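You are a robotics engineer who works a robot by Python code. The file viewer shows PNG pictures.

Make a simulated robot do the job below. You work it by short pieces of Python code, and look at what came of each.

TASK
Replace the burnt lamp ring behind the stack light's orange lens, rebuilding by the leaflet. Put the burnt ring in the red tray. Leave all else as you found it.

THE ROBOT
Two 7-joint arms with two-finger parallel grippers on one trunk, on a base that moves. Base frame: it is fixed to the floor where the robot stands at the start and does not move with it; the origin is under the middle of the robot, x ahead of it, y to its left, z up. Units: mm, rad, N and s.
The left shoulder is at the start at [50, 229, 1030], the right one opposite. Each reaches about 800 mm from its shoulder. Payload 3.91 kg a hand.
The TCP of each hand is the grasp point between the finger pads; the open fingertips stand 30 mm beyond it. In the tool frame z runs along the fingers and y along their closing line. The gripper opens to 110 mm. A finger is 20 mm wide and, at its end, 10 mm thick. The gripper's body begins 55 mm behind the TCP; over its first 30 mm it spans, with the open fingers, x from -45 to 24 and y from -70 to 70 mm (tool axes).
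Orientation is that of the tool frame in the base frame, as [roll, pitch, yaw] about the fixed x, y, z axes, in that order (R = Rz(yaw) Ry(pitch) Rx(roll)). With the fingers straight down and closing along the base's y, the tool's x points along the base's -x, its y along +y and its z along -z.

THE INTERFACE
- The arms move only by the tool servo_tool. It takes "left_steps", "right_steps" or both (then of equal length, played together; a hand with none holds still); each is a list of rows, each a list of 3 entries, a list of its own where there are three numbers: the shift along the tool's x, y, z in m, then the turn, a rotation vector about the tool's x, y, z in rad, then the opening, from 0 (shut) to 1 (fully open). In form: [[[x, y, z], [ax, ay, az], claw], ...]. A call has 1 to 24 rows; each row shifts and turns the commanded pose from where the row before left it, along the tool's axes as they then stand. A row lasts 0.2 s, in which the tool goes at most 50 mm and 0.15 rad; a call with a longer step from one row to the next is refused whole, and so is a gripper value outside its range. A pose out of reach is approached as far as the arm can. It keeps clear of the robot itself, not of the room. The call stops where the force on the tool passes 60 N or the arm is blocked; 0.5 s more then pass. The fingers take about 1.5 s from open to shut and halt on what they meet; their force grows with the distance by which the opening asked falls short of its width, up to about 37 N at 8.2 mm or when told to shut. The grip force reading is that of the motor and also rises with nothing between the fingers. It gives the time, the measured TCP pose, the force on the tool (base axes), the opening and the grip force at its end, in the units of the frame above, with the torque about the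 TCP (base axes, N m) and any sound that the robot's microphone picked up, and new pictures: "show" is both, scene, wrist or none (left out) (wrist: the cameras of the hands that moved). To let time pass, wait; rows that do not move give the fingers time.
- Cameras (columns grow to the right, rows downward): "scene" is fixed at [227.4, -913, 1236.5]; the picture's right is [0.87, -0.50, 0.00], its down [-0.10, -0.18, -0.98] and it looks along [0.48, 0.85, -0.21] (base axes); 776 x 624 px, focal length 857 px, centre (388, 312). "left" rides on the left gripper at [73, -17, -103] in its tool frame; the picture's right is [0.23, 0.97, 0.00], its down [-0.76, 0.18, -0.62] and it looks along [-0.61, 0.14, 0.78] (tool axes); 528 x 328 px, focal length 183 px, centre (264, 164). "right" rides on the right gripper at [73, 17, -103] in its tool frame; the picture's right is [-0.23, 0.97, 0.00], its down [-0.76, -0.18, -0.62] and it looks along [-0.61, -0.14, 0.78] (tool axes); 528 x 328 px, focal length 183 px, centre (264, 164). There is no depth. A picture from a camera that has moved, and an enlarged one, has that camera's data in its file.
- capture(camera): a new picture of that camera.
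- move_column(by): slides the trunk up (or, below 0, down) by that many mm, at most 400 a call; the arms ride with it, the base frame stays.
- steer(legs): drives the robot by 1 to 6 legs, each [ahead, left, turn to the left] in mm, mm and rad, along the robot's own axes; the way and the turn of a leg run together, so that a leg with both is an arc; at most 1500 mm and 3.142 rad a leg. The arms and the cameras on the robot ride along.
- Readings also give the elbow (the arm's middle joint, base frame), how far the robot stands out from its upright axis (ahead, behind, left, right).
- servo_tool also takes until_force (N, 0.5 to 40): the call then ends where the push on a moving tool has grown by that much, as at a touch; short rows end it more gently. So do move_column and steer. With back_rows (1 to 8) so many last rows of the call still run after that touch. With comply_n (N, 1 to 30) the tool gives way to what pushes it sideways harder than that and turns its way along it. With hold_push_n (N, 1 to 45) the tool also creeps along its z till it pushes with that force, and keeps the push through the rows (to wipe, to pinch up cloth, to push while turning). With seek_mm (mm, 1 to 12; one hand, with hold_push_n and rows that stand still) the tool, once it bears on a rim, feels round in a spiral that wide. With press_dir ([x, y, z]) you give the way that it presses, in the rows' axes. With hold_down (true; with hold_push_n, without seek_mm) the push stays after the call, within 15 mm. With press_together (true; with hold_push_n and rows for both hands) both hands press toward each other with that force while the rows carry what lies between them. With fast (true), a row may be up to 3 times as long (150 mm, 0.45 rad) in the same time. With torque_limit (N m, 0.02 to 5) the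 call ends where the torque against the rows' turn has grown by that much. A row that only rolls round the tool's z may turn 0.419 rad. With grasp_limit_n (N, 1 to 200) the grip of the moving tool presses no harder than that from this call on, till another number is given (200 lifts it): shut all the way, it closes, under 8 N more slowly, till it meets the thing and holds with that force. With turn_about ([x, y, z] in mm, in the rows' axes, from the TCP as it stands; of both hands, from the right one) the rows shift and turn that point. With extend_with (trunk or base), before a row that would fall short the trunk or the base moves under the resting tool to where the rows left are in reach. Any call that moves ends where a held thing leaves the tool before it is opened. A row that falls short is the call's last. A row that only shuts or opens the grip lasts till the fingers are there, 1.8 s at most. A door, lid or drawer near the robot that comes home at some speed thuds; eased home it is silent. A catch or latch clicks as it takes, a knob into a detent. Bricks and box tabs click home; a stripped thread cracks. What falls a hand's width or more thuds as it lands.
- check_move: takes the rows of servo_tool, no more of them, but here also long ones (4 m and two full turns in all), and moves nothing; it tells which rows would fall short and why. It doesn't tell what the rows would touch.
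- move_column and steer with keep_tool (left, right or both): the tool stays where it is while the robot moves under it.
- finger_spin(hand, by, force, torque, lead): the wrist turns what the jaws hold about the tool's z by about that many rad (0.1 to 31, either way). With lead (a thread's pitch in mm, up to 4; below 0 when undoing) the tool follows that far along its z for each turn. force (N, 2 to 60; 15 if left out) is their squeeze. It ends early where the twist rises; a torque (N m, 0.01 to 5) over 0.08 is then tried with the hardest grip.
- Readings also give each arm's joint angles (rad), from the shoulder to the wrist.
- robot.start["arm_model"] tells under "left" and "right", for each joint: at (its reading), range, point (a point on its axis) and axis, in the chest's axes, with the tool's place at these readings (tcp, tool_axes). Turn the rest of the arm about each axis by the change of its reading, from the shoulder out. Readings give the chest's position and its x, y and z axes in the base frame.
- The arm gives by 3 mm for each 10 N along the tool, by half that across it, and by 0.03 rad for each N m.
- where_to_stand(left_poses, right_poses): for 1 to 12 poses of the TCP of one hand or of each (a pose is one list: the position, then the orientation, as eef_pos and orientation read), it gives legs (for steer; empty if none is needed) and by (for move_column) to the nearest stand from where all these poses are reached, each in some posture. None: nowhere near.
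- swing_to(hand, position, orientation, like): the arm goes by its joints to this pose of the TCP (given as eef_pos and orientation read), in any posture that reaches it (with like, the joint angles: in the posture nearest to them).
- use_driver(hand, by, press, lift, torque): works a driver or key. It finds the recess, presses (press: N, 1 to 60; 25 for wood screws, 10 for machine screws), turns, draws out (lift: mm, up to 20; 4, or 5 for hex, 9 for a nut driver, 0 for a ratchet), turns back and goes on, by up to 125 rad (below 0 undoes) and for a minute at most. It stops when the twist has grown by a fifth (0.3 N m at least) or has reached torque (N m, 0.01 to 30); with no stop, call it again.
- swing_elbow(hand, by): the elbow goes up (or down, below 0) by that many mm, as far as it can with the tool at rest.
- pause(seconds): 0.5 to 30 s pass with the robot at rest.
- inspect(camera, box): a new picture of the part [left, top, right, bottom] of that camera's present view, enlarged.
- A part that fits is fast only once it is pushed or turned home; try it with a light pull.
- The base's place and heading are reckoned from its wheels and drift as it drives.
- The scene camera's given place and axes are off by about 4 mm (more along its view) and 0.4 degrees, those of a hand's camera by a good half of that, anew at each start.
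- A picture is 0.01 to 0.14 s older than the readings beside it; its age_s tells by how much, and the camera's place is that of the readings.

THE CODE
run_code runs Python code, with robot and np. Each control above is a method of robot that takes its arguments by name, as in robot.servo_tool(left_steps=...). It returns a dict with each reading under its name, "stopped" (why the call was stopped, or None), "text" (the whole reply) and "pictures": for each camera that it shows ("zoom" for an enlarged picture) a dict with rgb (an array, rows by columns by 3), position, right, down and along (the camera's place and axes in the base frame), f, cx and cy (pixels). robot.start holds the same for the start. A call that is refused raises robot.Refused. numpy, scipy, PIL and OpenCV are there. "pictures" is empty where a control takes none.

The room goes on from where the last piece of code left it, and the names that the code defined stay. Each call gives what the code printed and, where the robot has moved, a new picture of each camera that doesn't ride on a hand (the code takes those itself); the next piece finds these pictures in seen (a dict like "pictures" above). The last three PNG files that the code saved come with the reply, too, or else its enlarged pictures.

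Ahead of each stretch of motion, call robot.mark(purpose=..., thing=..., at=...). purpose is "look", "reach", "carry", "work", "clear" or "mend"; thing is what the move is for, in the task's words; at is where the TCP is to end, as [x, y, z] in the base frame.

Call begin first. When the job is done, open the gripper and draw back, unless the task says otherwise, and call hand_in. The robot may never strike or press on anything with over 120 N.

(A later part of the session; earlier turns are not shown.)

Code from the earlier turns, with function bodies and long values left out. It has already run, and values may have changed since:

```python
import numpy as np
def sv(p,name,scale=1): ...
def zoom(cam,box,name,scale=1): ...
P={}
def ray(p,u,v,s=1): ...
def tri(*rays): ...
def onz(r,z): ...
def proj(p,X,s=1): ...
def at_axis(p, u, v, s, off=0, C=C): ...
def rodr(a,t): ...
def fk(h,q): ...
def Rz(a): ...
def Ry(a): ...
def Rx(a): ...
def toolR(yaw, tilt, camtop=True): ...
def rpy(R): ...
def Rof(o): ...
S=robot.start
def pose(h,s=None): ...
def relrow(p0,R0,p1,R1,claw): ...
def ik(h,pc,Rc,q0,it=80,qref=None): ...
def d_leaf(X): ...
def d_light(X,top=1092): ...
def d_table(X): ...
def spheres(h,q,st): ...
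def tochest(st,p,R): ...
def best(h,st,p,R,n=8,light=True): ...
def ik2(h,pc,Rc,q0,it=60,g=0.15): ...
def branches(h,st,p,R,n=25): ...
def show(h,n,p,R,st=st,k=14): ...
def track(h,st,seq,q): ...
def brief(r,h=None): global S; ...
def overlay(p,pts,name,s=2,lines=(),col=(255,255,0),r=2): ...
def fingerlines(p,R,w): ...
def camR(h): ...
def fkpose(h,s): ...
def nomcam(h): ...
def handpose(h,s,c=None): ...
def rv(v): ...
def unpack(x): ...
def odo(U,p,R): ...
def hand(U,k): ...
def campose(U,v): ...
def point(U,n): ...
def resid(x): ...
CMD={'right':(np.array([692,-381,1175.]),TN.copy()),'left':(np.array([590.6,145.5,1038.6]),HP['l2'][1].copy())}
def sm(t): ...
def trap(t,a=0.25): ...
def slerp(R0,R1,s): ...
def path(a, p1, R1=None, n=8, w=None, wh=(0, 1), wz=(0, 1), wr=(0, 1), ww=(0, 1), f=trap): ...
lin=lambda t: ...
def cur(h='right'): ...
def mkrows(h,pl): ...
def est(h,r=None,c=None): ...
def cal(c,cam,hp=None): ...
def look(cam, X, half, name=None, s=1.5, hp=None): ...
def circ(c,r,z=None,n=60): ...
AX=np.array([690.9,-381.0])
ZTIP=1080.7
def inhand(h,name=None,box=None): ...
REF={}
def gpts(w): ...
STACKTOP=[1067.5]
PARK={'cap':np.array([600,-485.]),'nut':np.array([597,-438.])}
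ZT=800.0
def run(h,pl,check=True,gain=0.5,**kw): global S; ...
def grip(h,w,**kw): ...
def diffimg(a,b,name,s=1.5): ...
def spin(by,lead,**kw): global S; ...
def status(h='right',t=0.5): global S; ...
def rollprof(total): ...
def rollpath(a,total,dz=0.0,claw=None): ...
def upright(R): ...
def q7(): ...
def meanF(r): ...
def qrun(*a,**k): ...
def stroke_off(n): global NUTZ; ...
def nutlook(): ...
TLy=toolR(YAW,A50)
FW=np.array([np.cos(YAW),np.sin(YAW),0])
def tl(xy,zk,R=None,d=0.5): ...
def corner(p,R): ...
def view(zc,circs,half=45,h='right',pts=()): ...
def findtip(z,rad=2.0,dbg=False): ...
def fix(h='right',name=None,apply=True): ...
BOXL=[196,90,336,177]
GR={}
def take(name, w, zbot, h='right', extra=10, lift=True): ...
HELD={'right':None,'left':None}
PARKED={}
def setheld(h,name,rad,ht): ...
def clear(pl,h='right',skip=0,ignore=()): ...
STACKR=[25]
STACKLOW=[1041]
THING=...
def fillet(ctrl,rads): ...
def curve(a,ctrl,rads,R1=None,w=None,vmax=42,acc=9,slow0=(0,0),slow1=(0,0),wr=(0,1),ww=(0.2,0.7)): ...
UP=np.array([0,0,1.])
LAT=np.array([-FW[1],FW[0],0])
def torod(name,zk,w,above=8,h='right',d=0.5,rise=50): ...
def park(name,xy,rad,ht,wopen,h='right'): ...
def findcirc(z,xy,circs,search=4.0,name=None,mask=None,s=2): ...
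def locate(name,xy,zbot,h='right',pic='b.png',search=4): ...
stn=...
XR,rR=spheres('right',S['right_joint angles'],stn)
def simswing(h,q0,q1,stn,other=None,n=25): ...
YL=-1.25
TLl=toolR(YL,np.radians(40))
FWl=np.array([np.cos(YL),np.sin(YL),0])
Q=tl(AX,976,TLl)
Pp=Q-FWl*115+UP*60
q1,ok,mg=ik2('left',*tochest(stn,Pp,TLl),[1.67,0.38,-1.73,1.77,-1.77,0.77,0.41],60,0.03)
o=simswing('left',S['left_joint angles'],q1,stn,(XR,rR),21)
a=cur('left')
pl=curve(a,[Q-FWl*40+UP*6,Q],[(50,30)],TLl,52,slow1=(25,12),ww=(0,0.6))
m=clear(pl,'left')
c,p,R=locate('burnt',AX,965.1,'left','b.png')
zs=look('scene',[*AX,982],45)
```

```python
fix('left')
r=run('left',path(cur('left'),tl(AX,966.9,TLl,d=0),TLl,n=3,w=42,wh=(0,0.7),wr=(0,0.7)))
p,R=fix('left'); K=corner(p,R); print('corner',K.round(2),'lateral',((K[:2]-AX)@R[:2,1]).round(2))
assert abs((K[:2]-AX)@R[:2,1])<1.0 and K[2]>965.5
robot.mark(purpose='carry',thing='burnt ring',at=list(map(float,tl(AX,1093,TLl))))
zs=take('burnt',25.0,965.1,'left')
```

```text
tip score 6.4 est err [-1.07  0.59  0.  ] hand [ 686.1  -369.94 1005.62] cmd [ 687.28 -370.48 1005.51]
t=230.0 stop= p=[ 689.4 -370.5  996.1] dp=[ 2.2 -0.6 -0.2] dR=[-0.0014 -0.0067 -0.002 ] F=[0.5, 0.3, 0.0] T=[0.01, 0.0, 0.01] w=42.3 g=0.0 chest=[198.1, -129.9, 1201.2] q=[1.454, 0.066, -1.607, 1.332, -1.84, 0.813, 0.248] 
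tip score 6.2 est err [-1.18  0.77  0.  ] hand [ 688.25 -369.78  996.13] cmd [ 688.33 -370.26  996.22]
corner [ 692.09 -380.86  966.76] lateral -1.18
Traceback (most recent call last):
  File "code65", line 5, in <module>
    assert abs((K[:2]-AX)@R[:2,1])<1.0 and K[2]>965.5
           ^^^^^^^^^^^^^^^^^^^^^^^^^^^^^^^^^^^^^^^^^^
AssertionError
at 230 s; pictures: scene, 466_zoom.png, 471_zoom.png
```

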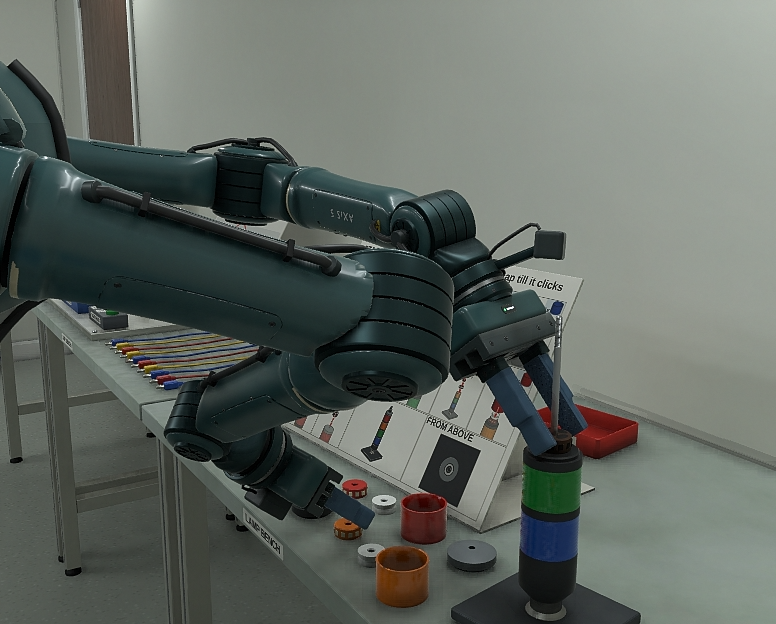

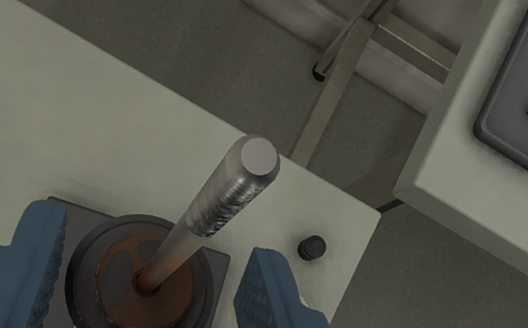

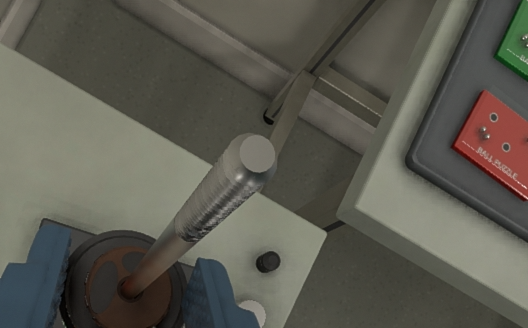

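```python
robot.mark(purpose='carry',thing='burnt ring',at=list(map(float,tl(AX,1093,TLl))))
a=cur('left'); r=run('left',[(a[0]+[-0.8,-0.1,0],a[1],37/110)],gain=0)
zs=take('burnt',25.0,965.1,'left')
print(corner(GR['burnt']['p'],GR['burnt']['R']))
```

```text
t=230.6 stop= p=[ 688.5 -369.8  995.9] dp=[ 1.1  0.1 -0.3] dR=[-0.0002 -0.0036 -0.0006] F=[-0.2, -0.3, -0.7] T=[0.0, 0.01, 0.0] w=37.1 g=0.1 chest=[198.2, -129.9, 1201.2] q=[1.454, 0.07, -1.609, 1.339, -1.843, 0.813, 0.253] 
t=231.4 stop= p=[ 688.4 -370.2  996.1] dp=[ 1.  -0.4 -0.1] dR=[-0.0004 -0.0038 -0.0007] F=[0.2, -0.3, 0.4] T=[0.02, -0.01, -0.01] w=28.7 g=17.9 chest=[198.1, -129.9, 1201.2] q=[1.454, 0.068, -1.609, 1.337, -1.843, 0.813, 0.253] {'left_mean force': [-0.12, 0.27, 0.09]}
tip score 6.3 est err [-1.43  0.54  0.  ] hand [ 686.98 -369.7   996.08] cmd [ 687.93 -370.06  996.15]
t=235.0 stop= p=[ 687.6 -369.8 1121.3] dp=[-0.3  0.3 -0.4] dR=[-0.0003 -0.0008 -0.0007] F=[-0.8, 0.4, 1.1] T=[0.0, 0.01, 0.01] w=28.7 g=18.2 chest=[198.7, -130.5, 1204.5] q=[1.649, 0.065, -1.477, 1.339, -1.665, 0.998, 0.222] 
[ 690.83802899 -380.76999584  966.70676147]
at 235 s; pictures: scene, b.png, a.png
```

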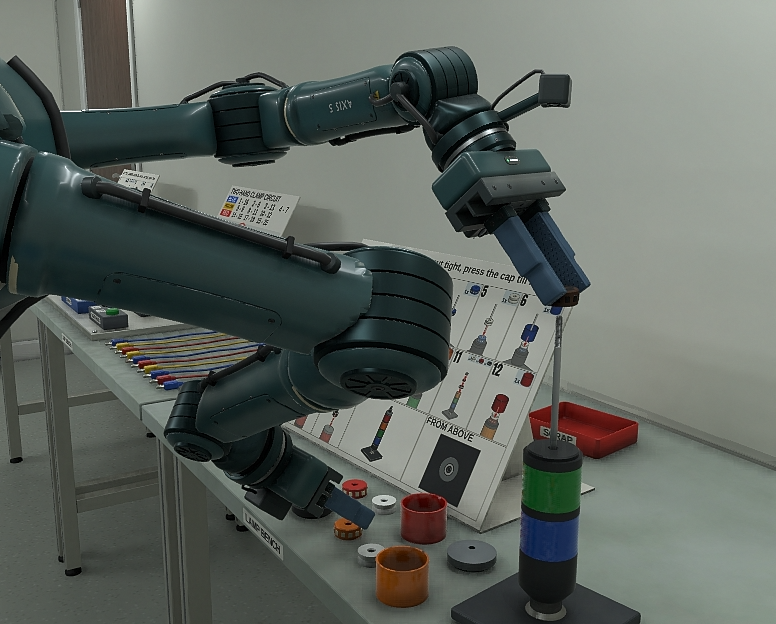

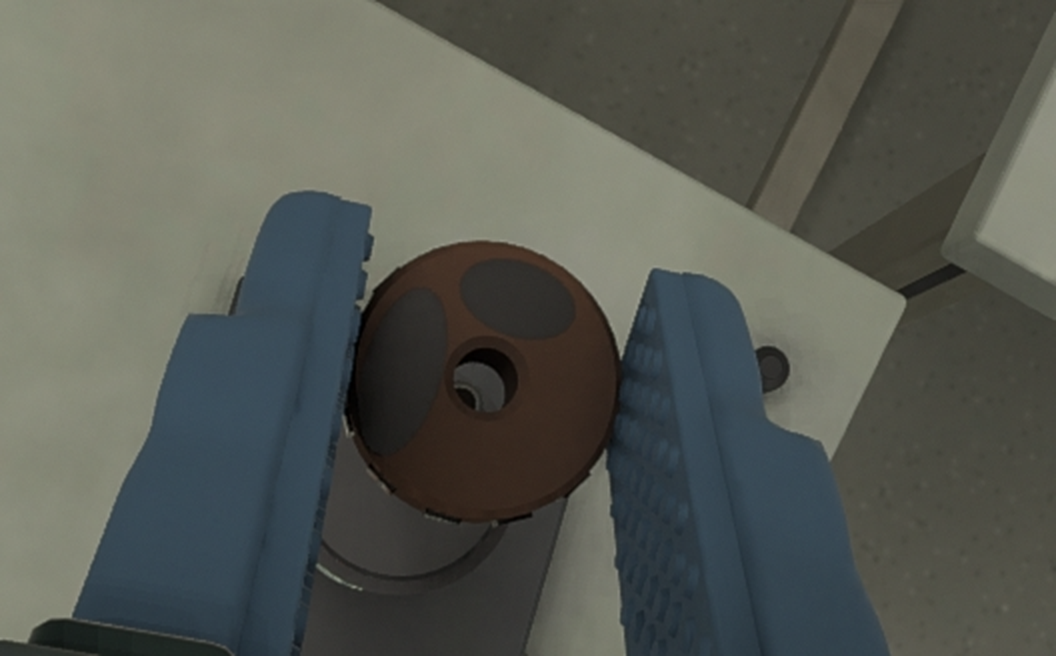

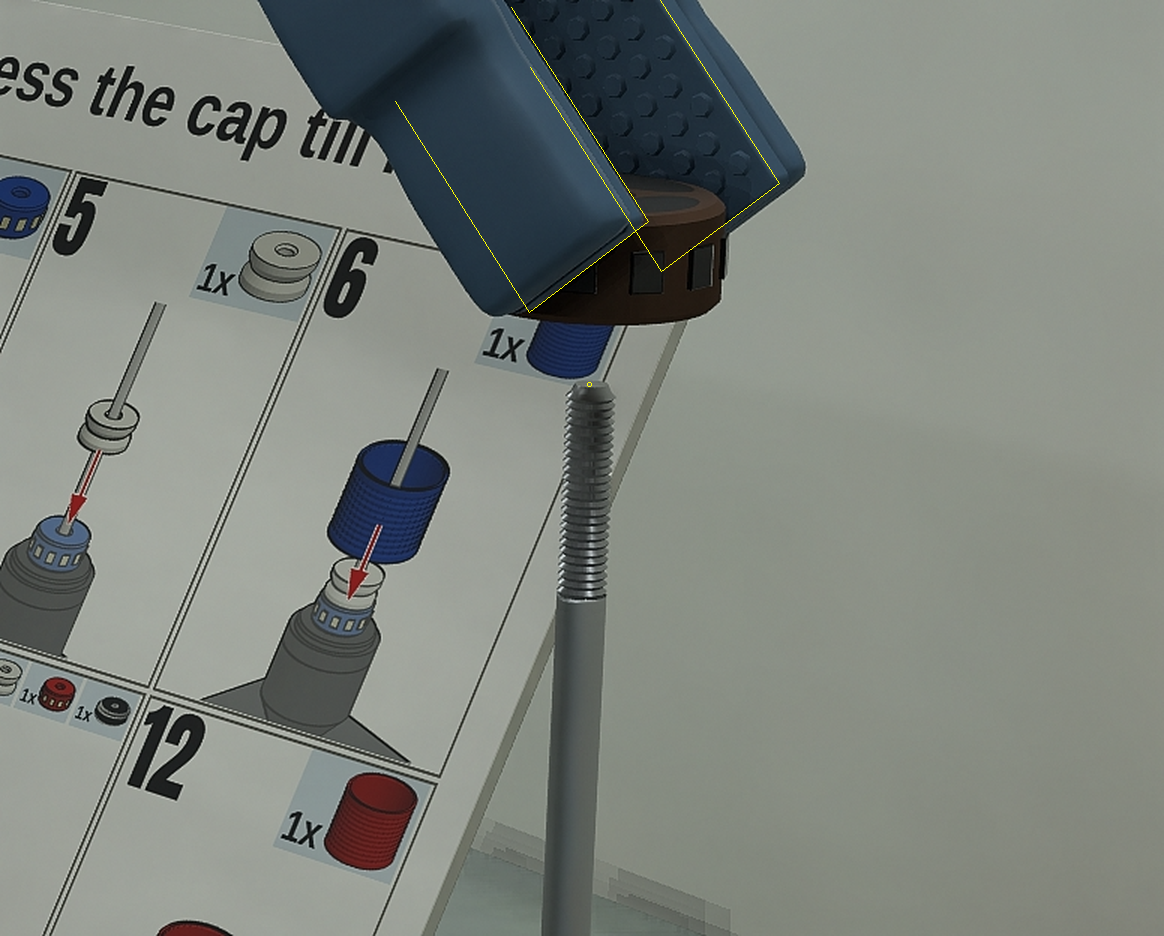

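```python
STACKR[0]=25; STACKTOP[0]=965.1; STACKLOW[0]=965.1
setheld('left','burnt',15.8,13)
WL=np.array([690,45,1135.]); WR_=toolR(-1.4,np.radians(75))
robot.mark(purpose='carry',thing='burnt ring',at=list(map(float,WL)))
a=cur('left'); pl=curve(a,[a[0]+np.array([-12,120,18]),WL],[(60,60)],WR_,wr=(0.2,1))
m=clear(pl,'left'); assert m['light']>5 and m['leaf']>40
r=run('left',pl)
robot.mark(purpose='reach',thing='new lamp ring',at=list(map(float,tl(PARKED['spare'][0],801.6))))
def descend(name,xy,zk,w,d=0.5,h='right'):
    P['last_'+h]=robot.capture(camera=h)['pictures'][h]
    c,p,R=locate(name,xy,ZT,h,None)
    a=cur(h); tgt=tl(c,zk,R,d); sh=tgt-p; sh[2]=tl(c,zk,d=d)[2]-0.5*(p[2]+a[0][2])
    print('found',c.round(2),'shift',sh.round(2))
    r=run(h,path(a,a[0]+sh,a[1],n=max(3,int(-sh[2]/5.5)+1),w=w,wh=(0,0.6)),gain=0.3)
    c,p,R=locate(name,c,ZT,h,'b.png'); K=corner(p,R)
    print('corner-part: along %.2f lateral %.2f z %.2f'%((K[:2]-c)@FW[:2],(K[:2]-c)@LAT[:2],K[2]))
    return c,p,R
c,p,R=descend('new',PARKED['spare'][0],801.7,42)
zs=look('scene',[*c,810],45); overlay(zs,[],'a.png',1.5,fingerlines(p,R,S['right_width']+2))
```

```text
clearance {'light': 11.8, 'leaf': 115.7, 'table': 291.0, 'parts': 267.9}
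t=238.5 stop= p=[ 689.    44.9 1134.5] dp=[-1.  -0.1 -0.5] dR=[-0.0022  0.0043 -0.0014] F=[-0.4, -0.7, -0.7] T=[0.0, 0.01, 0.03] w=28.7 g=18.2 chest=[198.8, -130.5, 1204.9] q=[0.983, 1.389, -0.981, 1.847, -0.473, 0.862, -1.285] 
found [ 619.42 -143.42] shift [  0.63  -0.32 -15.27]
t=240.0 stop= p=[ 603.1 -146.   828.7] dp=[ 0.6 -0.3  0. ] dR=[-0.0006 -0.      0.0068] F=[-0.1, -0.6, 0.6] T=[0.01, 0.03, 0.02] w=41.7 g=0.0 chest=[198.8, -130.5, 1204.9] q=[1.255, 0.108, -2.161, 1.819, 0.141, -1.307, -1.162] 
corner-part: along 0.62 lateral -0.09 z 801.79
at 240 s; pictures: scene, b.png, a.png
```

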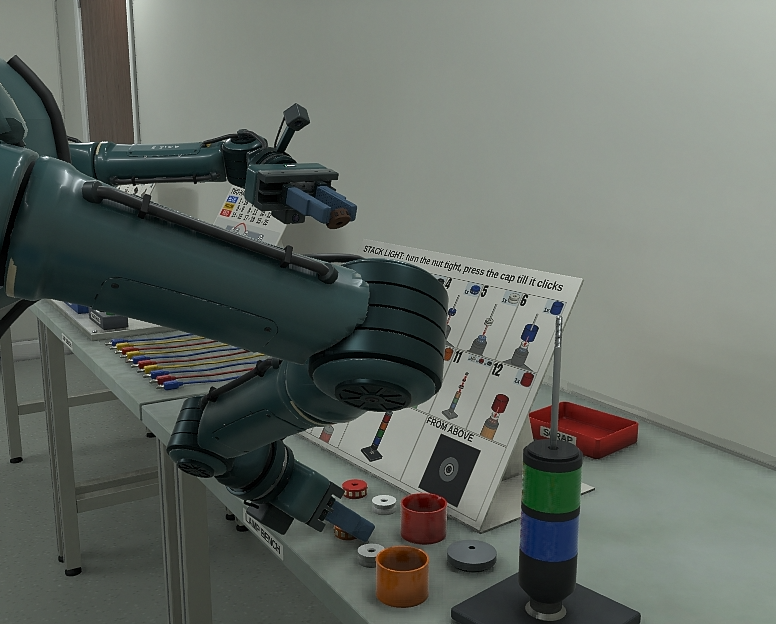

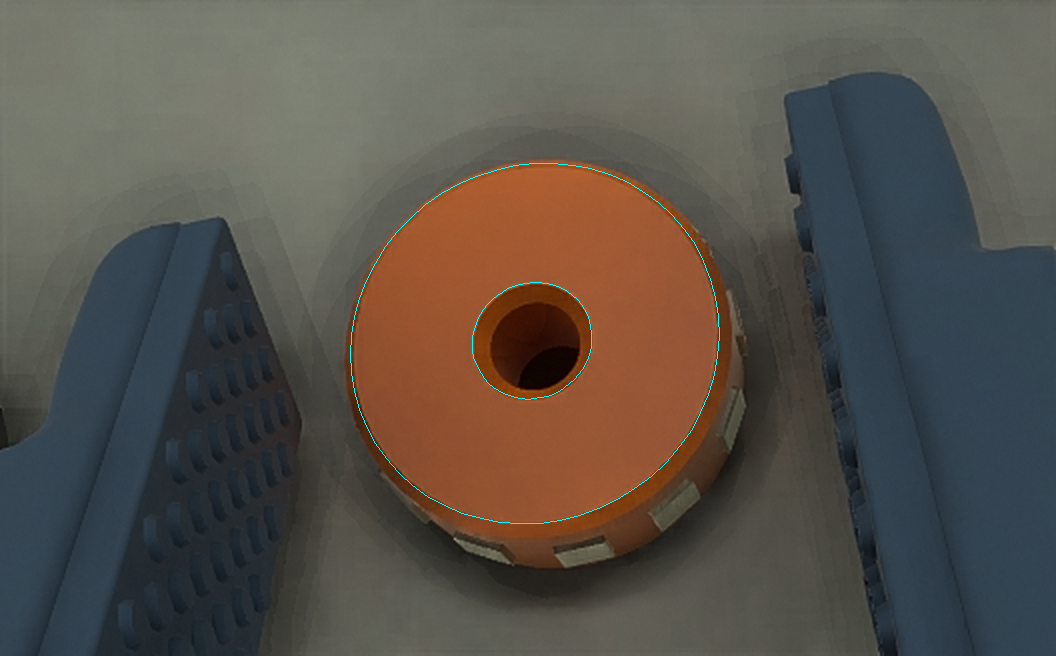

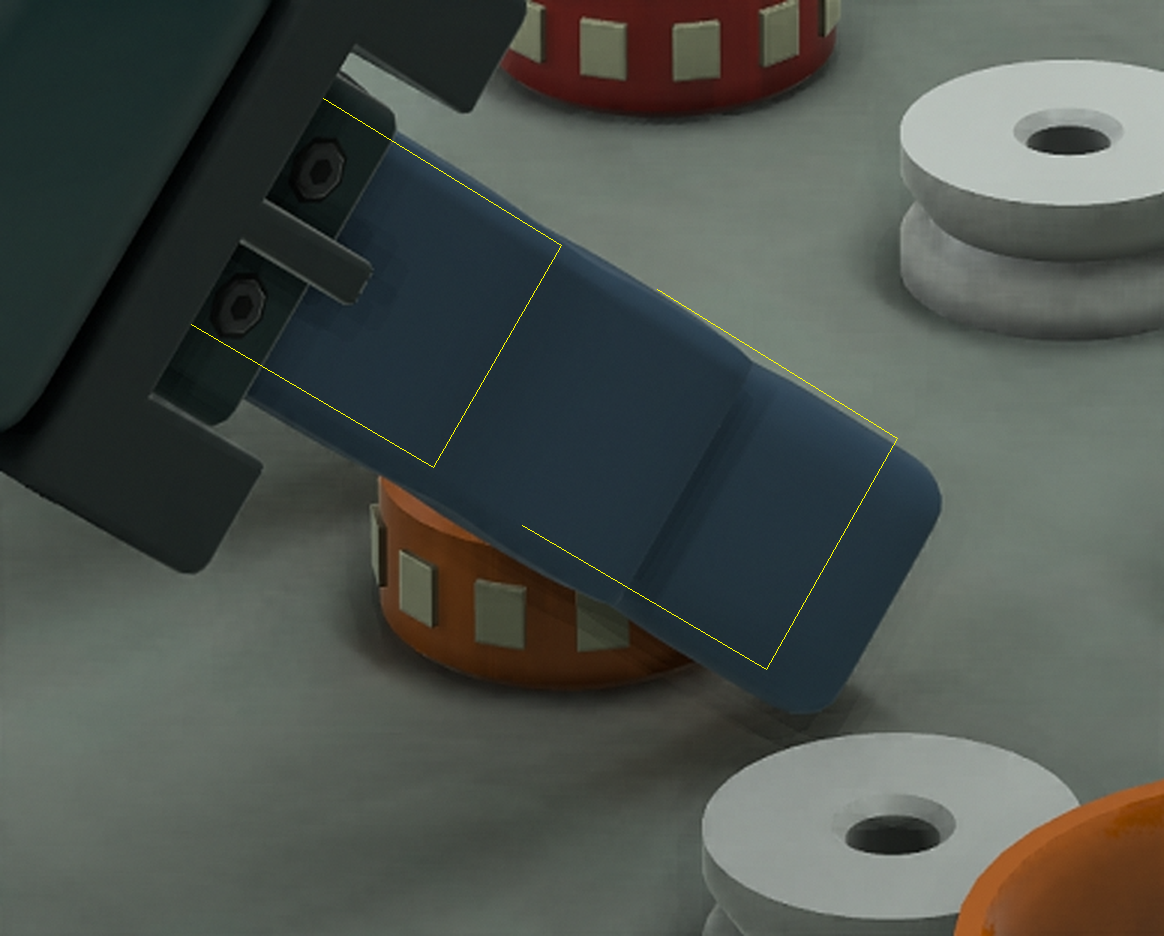

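```python
INH={}
def pickup(name,xy,w,rad,ht,h='right',key=None):
    r=grip(h,w); c,p,R=locate(name,xy,ZT,h,None,2.5)
    p=np.r_[p[:2],0.5*(p[2]+CMD[h][0][2])]
    INH[name]=dict(B=R.T@(np.r_[c,ZT]-p),ax=R.T@UP,rad=rad,ht=ht)
    X=np.vstack([circ(c,rad,ZT,24),circ(c,rad,ZT+ht,24)]); HELD[h]=(X-p)@R
    PARKED.pop(key or name); REF[name+'P']=inhand(h,None,BOXL)
    print('in hand',INH[name]['B'].round(2),INH[name]['ax'].round(4))
def carry(name,R1=None,gap=5,h='right',bias=(0.6,0,0)):
    R1=TLy if R1 is None else R1
    tgt=np.r_[AX,ZTIP+gap]-R1@INH[name]['B']+bias
    robot.mark(purpose='carry',thing=THING[name],at=list(map(float,tgt)))
    a=cur(h); D=np.r_[(a[0]-tgt)[:2],0]; L=np.linalg.norm(D); top=tgt+UP*10
    pl=curve(a,[a[0]+UP*100,top+D/L*min(L,115),top,tgt],[(50,70),(70,60),(25,8)],R1,slow0=(8,10),slow1=(12,9),wr=(0.15,0.8))
    print(len(pl),'rows'); m=clear(pl,h,skip=0); assert m['leaf']>5 and m['parts']>4 and m['light']>3
    r=run(h,pl); assert r['stopped'] is None
def aligned(name,stack,h='right',half=40):
    p,R=est(h,S,P['last_'+h]); Bc=p+R@INH[name]['B']
    print('by readings: part bottom',Bc.round(2))
    sh=[circ(AX,ra,Bc[2]+dz) for ra,dz in OUT[name]]
    zs=look('scene',[*AX,ZTIP+6],half); overlay(zs,[[*AX,ZTIP]],'a.png',1.5,sh)
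    zl=look('left',[*AX,ZTIP+6],110); overlay(zl,[[*AX,ZTIP]],'c.png',2,sh)
    zr=look(h,[*AX,stack[0][1]],75,hp=(p,R)); c=findcirc(zr,AX,stack,3,'b.png'); print('stack seen at',c.round(2),'-> part minus rod',(Bc[:2]-c).round(2))
    return zs,zl,zr,Bc,c
OUT=dict(new=[(15,0.8)],rring=[(15,0.8)],sp1=[(14,0)],sp2=[(14,0)],div=[(22,1),(25,4)],lid=[(22,1),(25,4)],olens=[(25,0)],rlens=[(25,0)],nut=[(7.5,0),(13,4.6)],cap=[(7.5,0)])
pickup('new',c,25.0,15.8,13,key='spare')
carry('new')
zs,zl,zr,Bc,c=aligned('new',[(21,965.1),(25,961),(4.6,965.1)])
```

```text
t=240.6 stop= p=[ 603.  -146.   828.7] dp=[ 0.4 -0.2 -0.1] dR=[-0.0005  0.      0.0047] F=[0.2, 0.0, -0.3] T=[0.01, 0.02, -0.03] w=29.1 g=16.2 chest=[198.8, -130.5, 1204.9] q=[1.255, 0.108, -2.161, 1.819, 0.141, -1.307, -1.162] {'right_mean force': [-0.11, 0.31, 0.05]}
in hand [-1.170e+01 -1.000e-02  3.066e+01] [ 0.7662  0.0019 -0.6426]
16 rows
clearance {'light': 12.9, 'leaf': 98.1, 'table': 2.3, 'parts': 20.1}
t=244.2 stop= p=[ 675.3 -384.6 1114.5] dp=[-0.4 -1.2  0.1] dR=[-0.0006 -0.0001 -0.0026] F=[-0.7, 0.6, 0.2] T=[0.0, 0.02, 0.02] w=29.1 g=16.9 chest=[198.7, -131.0, 1204.0] q=[1.927, 0.998, -1.866, 2.154, 0.976, -0.944, -2.039] 
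by readings: part bottom [ 691.14 -382.25 1085.8 ]
stack seen at [ 691.76 -381.06] -> part minus rod [-0.62 -1.19]
at 244 s; pictures: scene, a.png, c.png, b.png
```

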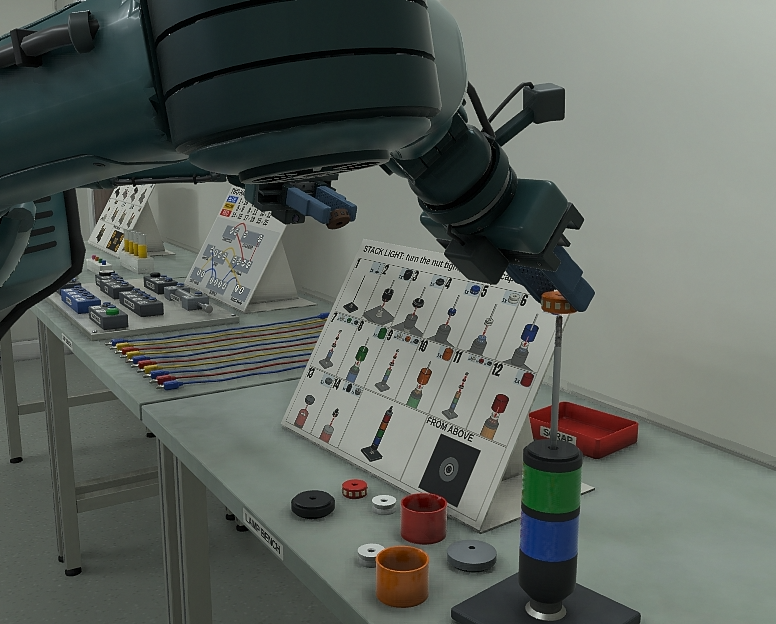

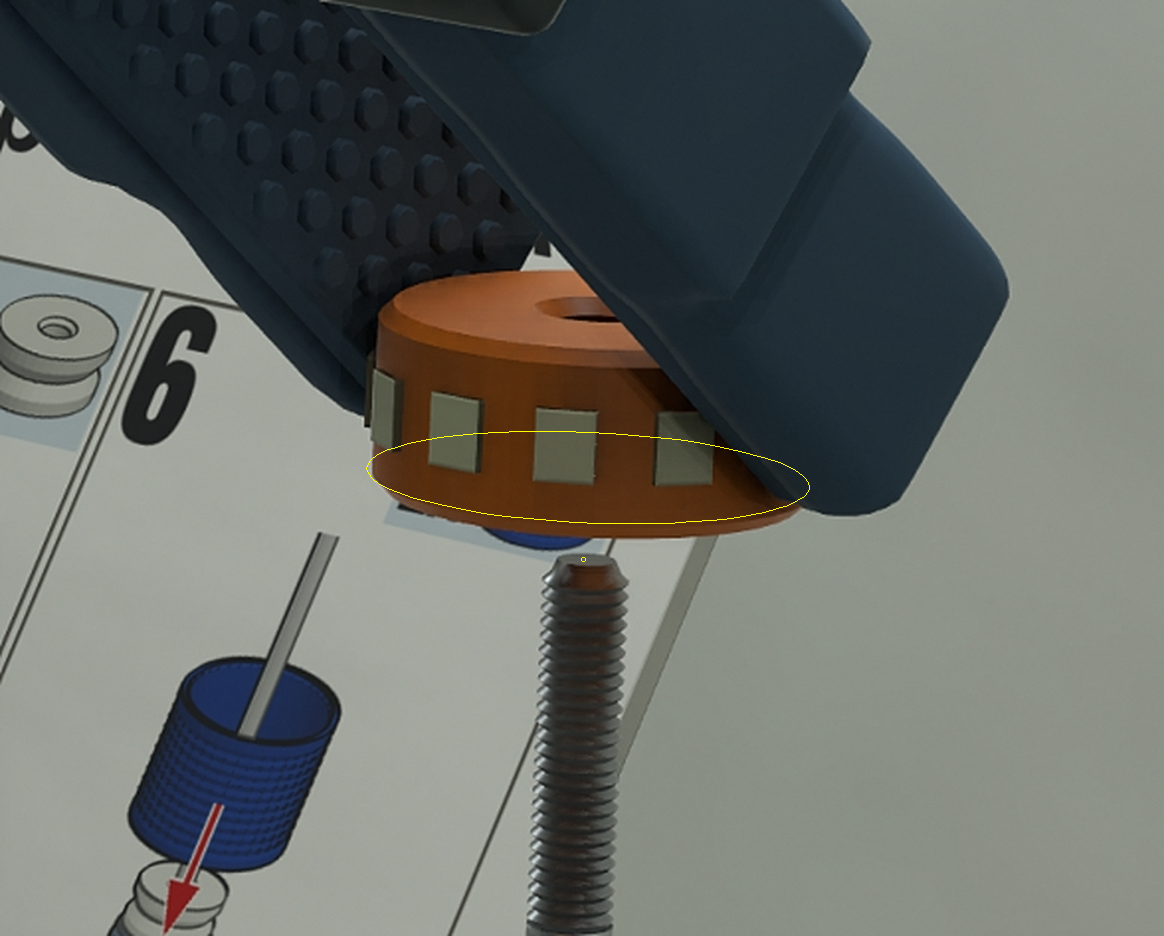

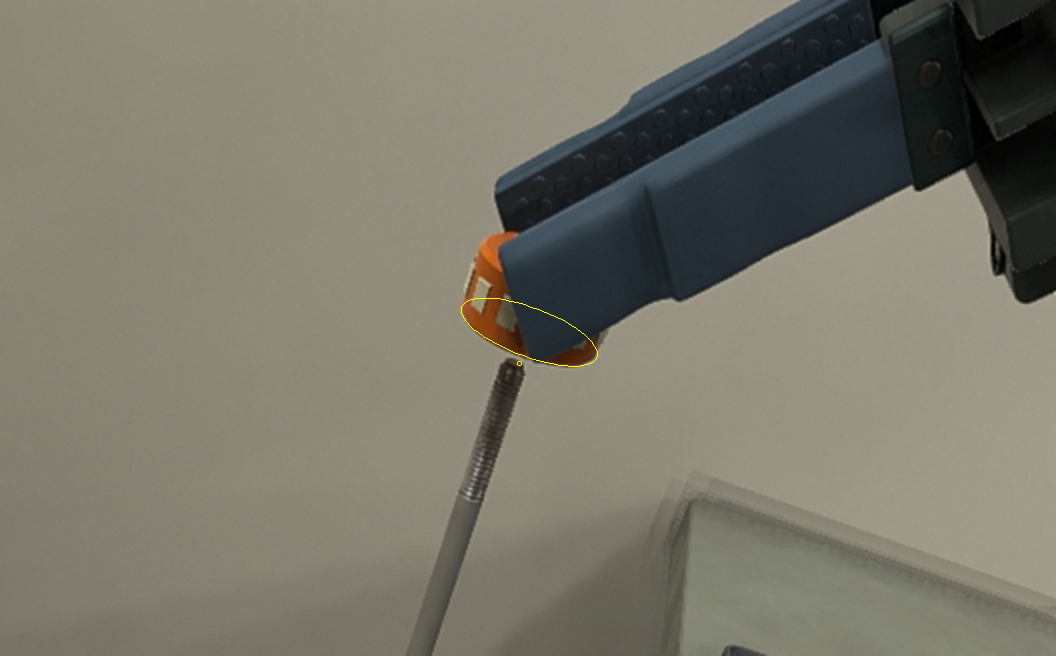

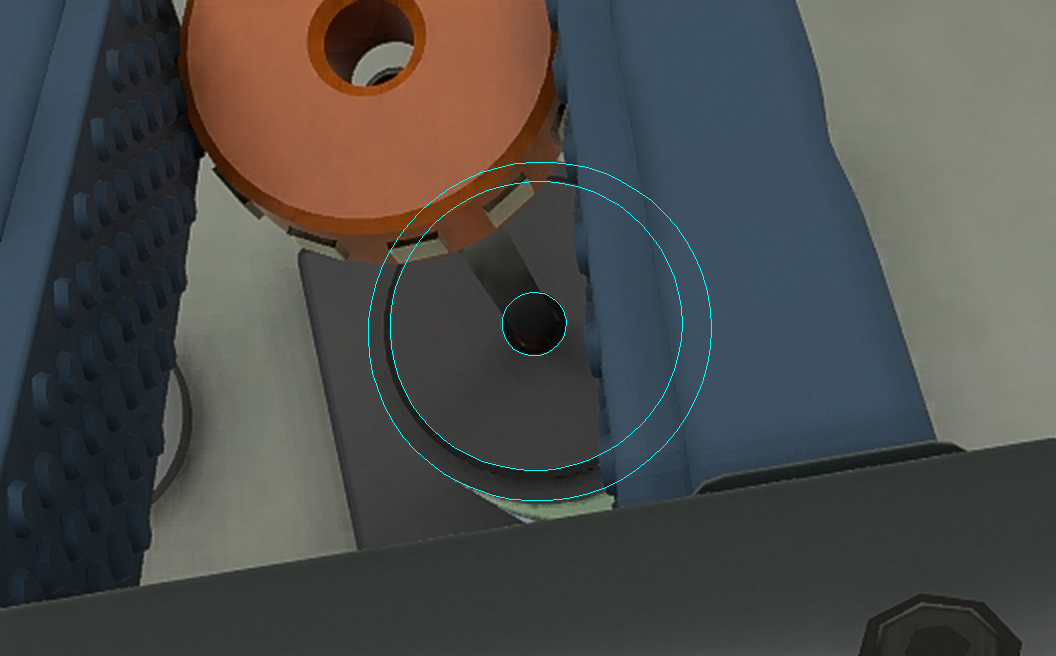

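```python
def insert(name,off,zseat,h='right',uf=4.0):
    p,R=est(h,S,P['last_'+h]); a=cur(h); zb=0.5*(p[2]+a[0][2])+(R@INH[name]['B'])[2]
    p0=a[0]-np.r_[off,0]; end=a[0][2]-(zb-zseat)
    robot.mark(purpose='carry',thing=THING[name],at=[float(p0[0]),float(p0[1]),float(end)])
    ztip=a[0][2]-(zb-ZTIP)
    zs_=[a[0][2]-0.7]+list(np.linspace(a[0][2]-0.7,ztip-4,5)[1:])
    n=int(np.clip((zs_[-1]-end-4)/5,1,12)); zs_+=list(np.linspace(zs_[-1],end+4,n+1)[1:])+list(np.linspace(end+4,end-3.5,7)[1:])
    r=run(h,[(np.r_[p0[:2],z],a[1],a[2]) for z in zs_],until_force=uf)
    p,R=est(h,S,P['last_'+h]); Bc=p+R@INH[name]['B']; print('part bottom',Bc.round(2),'seat',zseat)
    return Bc
Bc=insert('new',(-0.7,-1.1),965.1)
zs=look('scene',[*AX,975],45); overlay(zs,[],'a.png',1.5,[circ(AX,14.2,978.1),circ(AX,15,965.9)])
zr=look('right',[*AX,975],45,'b.png',2)
```

```text
t=250.9 stop=stopped in row 21 (right hand): the force on the tool changed by as much as was asked; the p=[ 675.9 -383.   994. ] dp=[-0.4 -0.1  3.7] dR=[-0.0006  0.0012 -0.001 ] F=[0.0, -0.7, 0.1] T=[-0.04, -0.01, -0.01] w=29.1 g=16.6 chest=[198.7, -131.0, 1204.0] q=[1.613, 0.963, -1.929, 2.112, 0.536, -0.848, -1.82] 
part bottom [ 691.63 -380.63  965.3 ] seat 965.1
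at 251 s; pictures: scene, a.png, b.png
```

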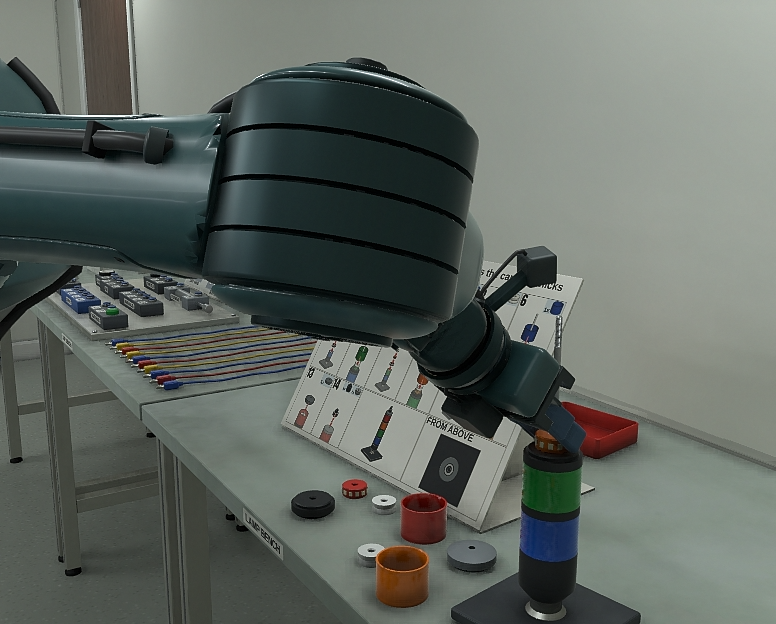

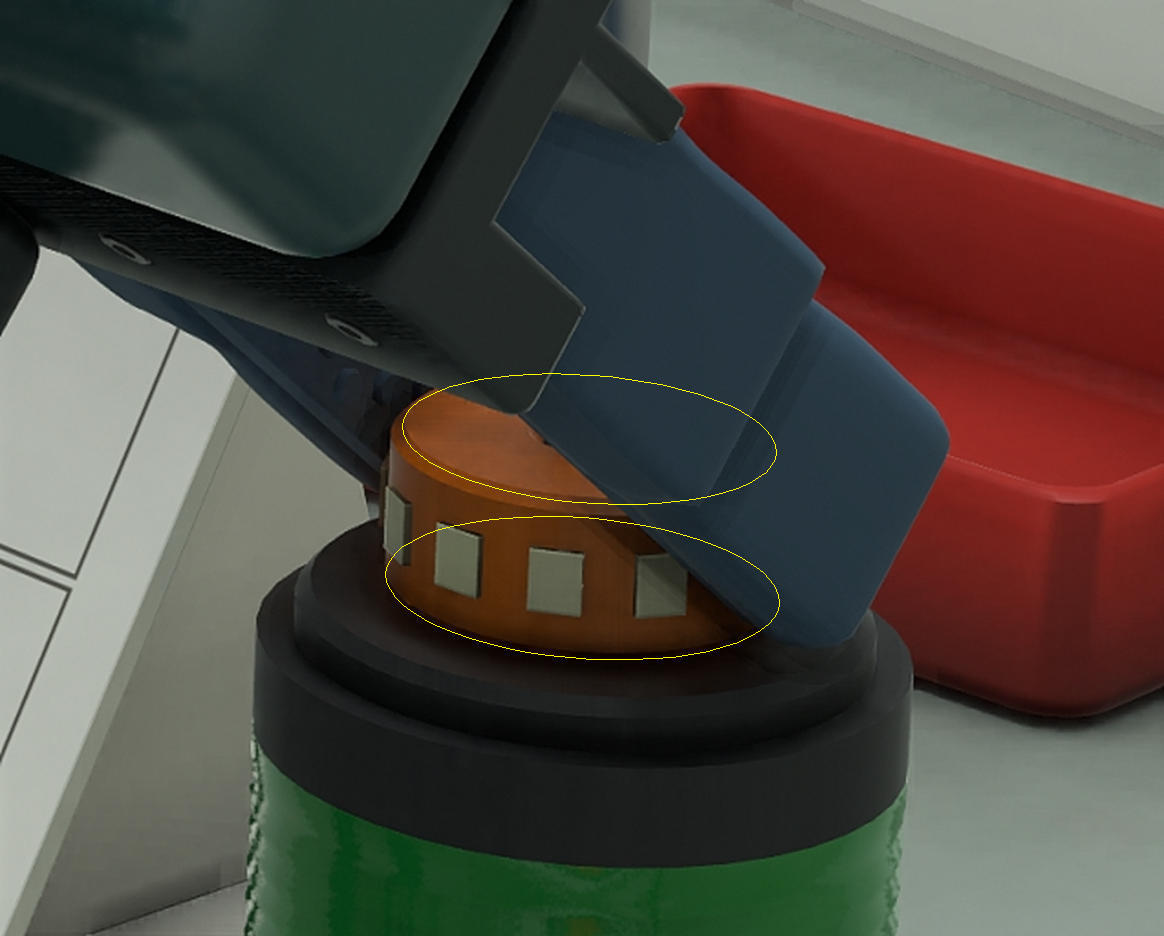

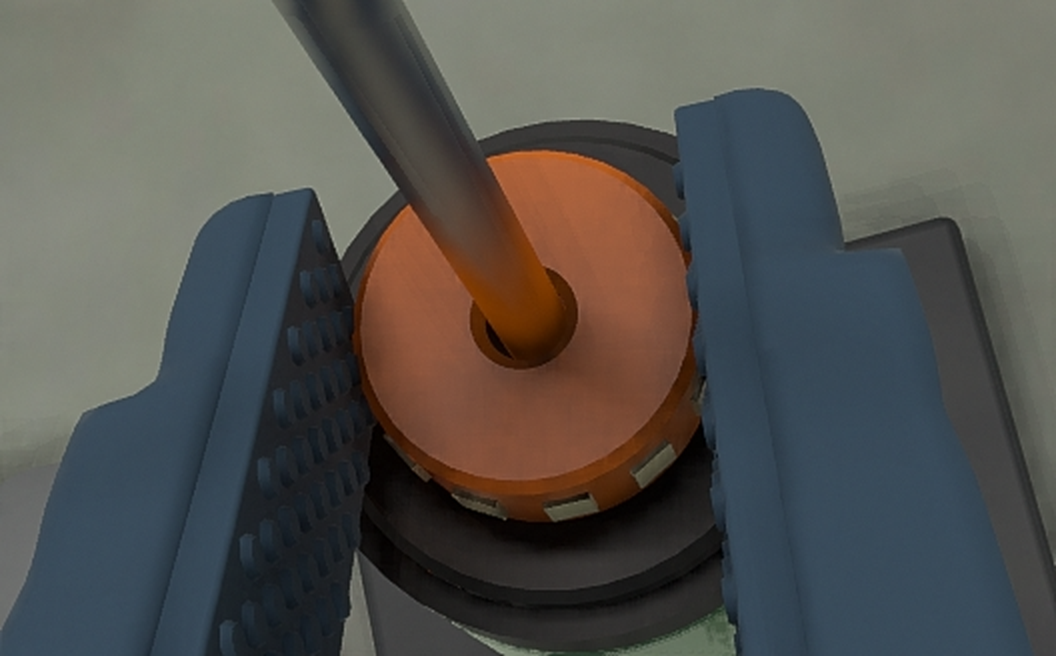

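```python
def release(name,w,top,rad,low,h='right'):
    a=cur(h); robot.mark(purpose='clear',thing=THING[name],at=list(map(float,a[0]-FW*60)))
    r=grip(h,w); HELD[h]=None; STACKTOP[0]=top; STACKR[0]=rad; STACKLOW[0]=low
def fetch(name,zhover,w,h='right'):
    xy=PARKED[name][0]; Q=tl(xy,zhover)
    robot.mark(purpose='reach',thing=THING[name],at=list(map(float,Q)))
    a=cur(h); B=a[0]-FW*85+UP*10; T=Q+UP*55; D=B-T
    dl=D@LAT; M=B-LAT*np.sign(dl)*min(80,abs(dl)*0.62)-UP*D[2]*0.4
    pl=curve(a,[B,M,T,Q],[(35,50),(60,60),(60,35)],TLy,w,slow0=(25,14),slow1=(10,12),ww=(0.35,0.75))
    print(len(pl),'rows'); m=clear(pl,h,skip=1); assert m['light']>4 and m['leaf']>5 and m['parts']>3
    r=run(h,pl); assert r['stopped'] is None
release('new',48,978.1,15.8,965.1)
fetch('sp2',816,44)
c,p,R=descend('sp2',PARK['sp2'],801.1,39,d=0.3)
K=corner(p,R); assert abs((K[:2]-c)@LAT[:2])<1.5 and abs((K[:2]-c)@FW[:2])<1.5 and K[2]<802
pickup('sp2',c,23.5,14,12)
carry('sp2')
zs,zl,zr,Bc,c=aligned('sp2',[(14.2,978.1),(4.6,978.1),(25,961)])
```

```text
t=251.4 stop= p=[ 675.9 -383.   993.9] dp=[-0.   0.  -0.1] dR=[-0.  0. -0.] F=[-1.1, -0.2, 0.0] T=[-0.03, -0.03, -0.04] w=48.0 g=0.1 chest=[198.7, -131.0, 1204.0] q=[1.613, 0.963, -1.929, 2.112, 0.536, -0.848, -1.82] {'right_mean force': [-0.15, -0.1, -0.08]}
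14 rows
clearance {'light': 2.6, 'leaf': 121.6, 'table': 15.2, 'parts': 5.6}
Traceback (most recent call last):
  File "code70", line 14, in <module>
    fetch('sp2',816,44)
    ~~~~~^^^^^^^^^^^^^^
  File "code70", line 11, in fetch
    print(len(pl),'rows'); m=clear(pl,h,skip=1); assert m['light']>4 and m['leaf']>5 and m['parts']>3
                                                        ^^^^^^^^^^^^^^^^^^^^^^^^^^^^^^^^^^^^^^^^^^^^^
AssertionError
at 251 s; pictures: scene
```

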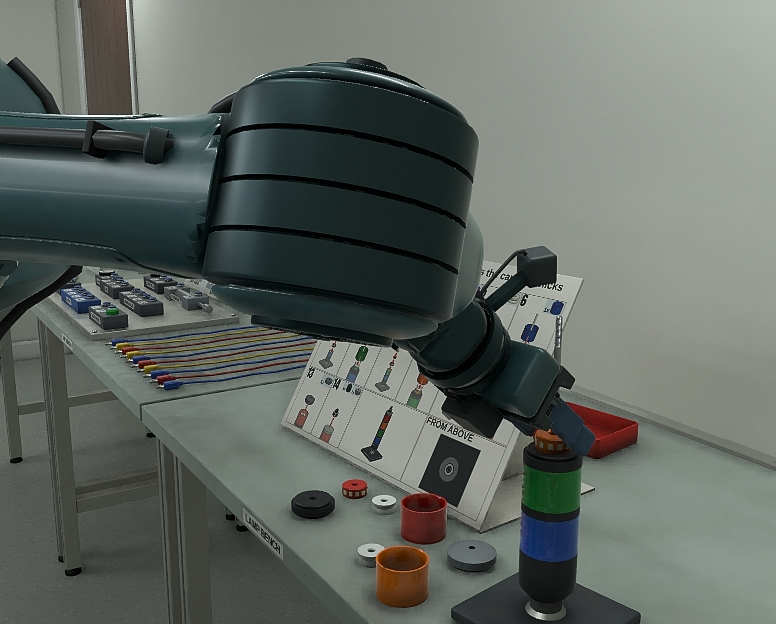

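```python
def fetch(name,zhover,w,h='right'):
    xy=PARKED[name][0]; Q=tl(xy,zhover)
    robot.mark(purpose='reach',thing=THING[name],at=list(map(float,Q)))
    a=cur(h); B=a[0]-FW*85+UP*14; T=Q+UP*55; D=B-T
    dl=D@LAT; M=B-LAT*np.sign(dl)*min(80,abs(dl)*0.62)-UP*D[2]*0.4
    pl=curve(a,[a[0]-FW*10+UP*8,B,M,T,Q],[(10,20),(35,50),(60,60),(60,35)],TLy,w,slow0=(25,14),slow1=(10,12),ww=(0.35,0.75))
    print(len(pl),'rows'); m=clear(pl,h,skip=1); assert m['light']>4 and m['leaf']>5 and m['parts']>3
    r=run(h,pl); assert r['stopped'] is None
fetch('sp2',816,44)
c,p,R=descend('sp2',PARK['sp2'],801.1,39,d=0.3)
K=corner(p,R); assert abs((K[:2]-c)@LAT[:2])<1.5 and abs((K[:2]-c)@FW[:2])<1.5 and K[2]<802
pickup('sp2',c,23.5,14,12)
carry('sp2')
zs,zl,zr,Bc,c=aligned('sp2',[(14.2,978.1),(4.6,978.1),(25,961)])
```

```text
14 rows
clearance {'light': 6.4, 'leaf': 121.6, 'table': 15.2, 'parts': 5.6}
t=254.6 stop= p=[ 596.5 -208.3  845.2] dp=[0.4 1.1 2.3] dR=[ 0.0082 -0.0011 -0.0005] F=[0.1, 0.9, 0.4] T=[0.03, -0.01, -0.01] w=44.5 g=0.1 chest=[197.8, -130.9, 1205.7] q=[1.127, 0.414, -1.988, 1.995, 0.003, -1.288, -1.375] 
found [ 612.02 -206.5 ] shift [ -0.61  -0.85 -16.62]
t=256.0 stop= p=[ 595.1 -209.3  828.6] dp=[-0.6  0.4  1.1] dR=[ 0.0036 -0.0003 -0.0008] F=[-0.1, 0.9, -0.2] T=[-0.01, 0.0, 0.02] w=39.2 g=0.2 chest=[197.7, -131.0, 1205.7] q=[1.096, 0.407, -2.002, 1.953, -0.033, -1.265, -1.358] 
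corner-part: along -0.16 lateral -0.19 z 801.66
t=256.6 stop= p=[ 595.4 -209.3  828.8] dp=[-0.2  0.3  1. ] dR=[ 0.0024 -0.0009 -0.0006] F=[-0.1, 0.2, 0.1] T=[0.04, -0.02, -0.01] w=27.0 g=14.7 chest=[197.7, -131.0, 1205.7] q=[1.098, 0.407, -2.002, 1.953, -0.033, -1.265, -1.358] {'right_mean force': [-0.36, 0.1, 0.07]}
in hand [-1.113e+01  2.000e-02  3.124e+01] [ 0.7677 -0.0073 -0.6407]
16 rows
clearance {'light': 11.5, 'leaf': 116.2, 'table': 1.9, 'parts': 13.7}
t=260.1 stop= p=[ 674.7 -383.1 1114. ] dp=[-0.3  0.4 -0.3] dR=[0.0001 0.0047 0.0005] F=[-0.1, -0.3, 0.0] T=[0.0, 0.0, 0.05] w=27.0 g=14.9 chest=[198.5, -130.4, 1206.4] q=[1.682, 1.016, -1.59, 2.154, 0.956, -1.052, -2.128] 
by readings: part bottom [ 691.11 -380.57 1085.29]
stack seen at [ 691.44 -380.5 ] -> part minus rod [-0.33 -0.07]
at 260 s; pictures: scene, a.png, c.png, b.png
```

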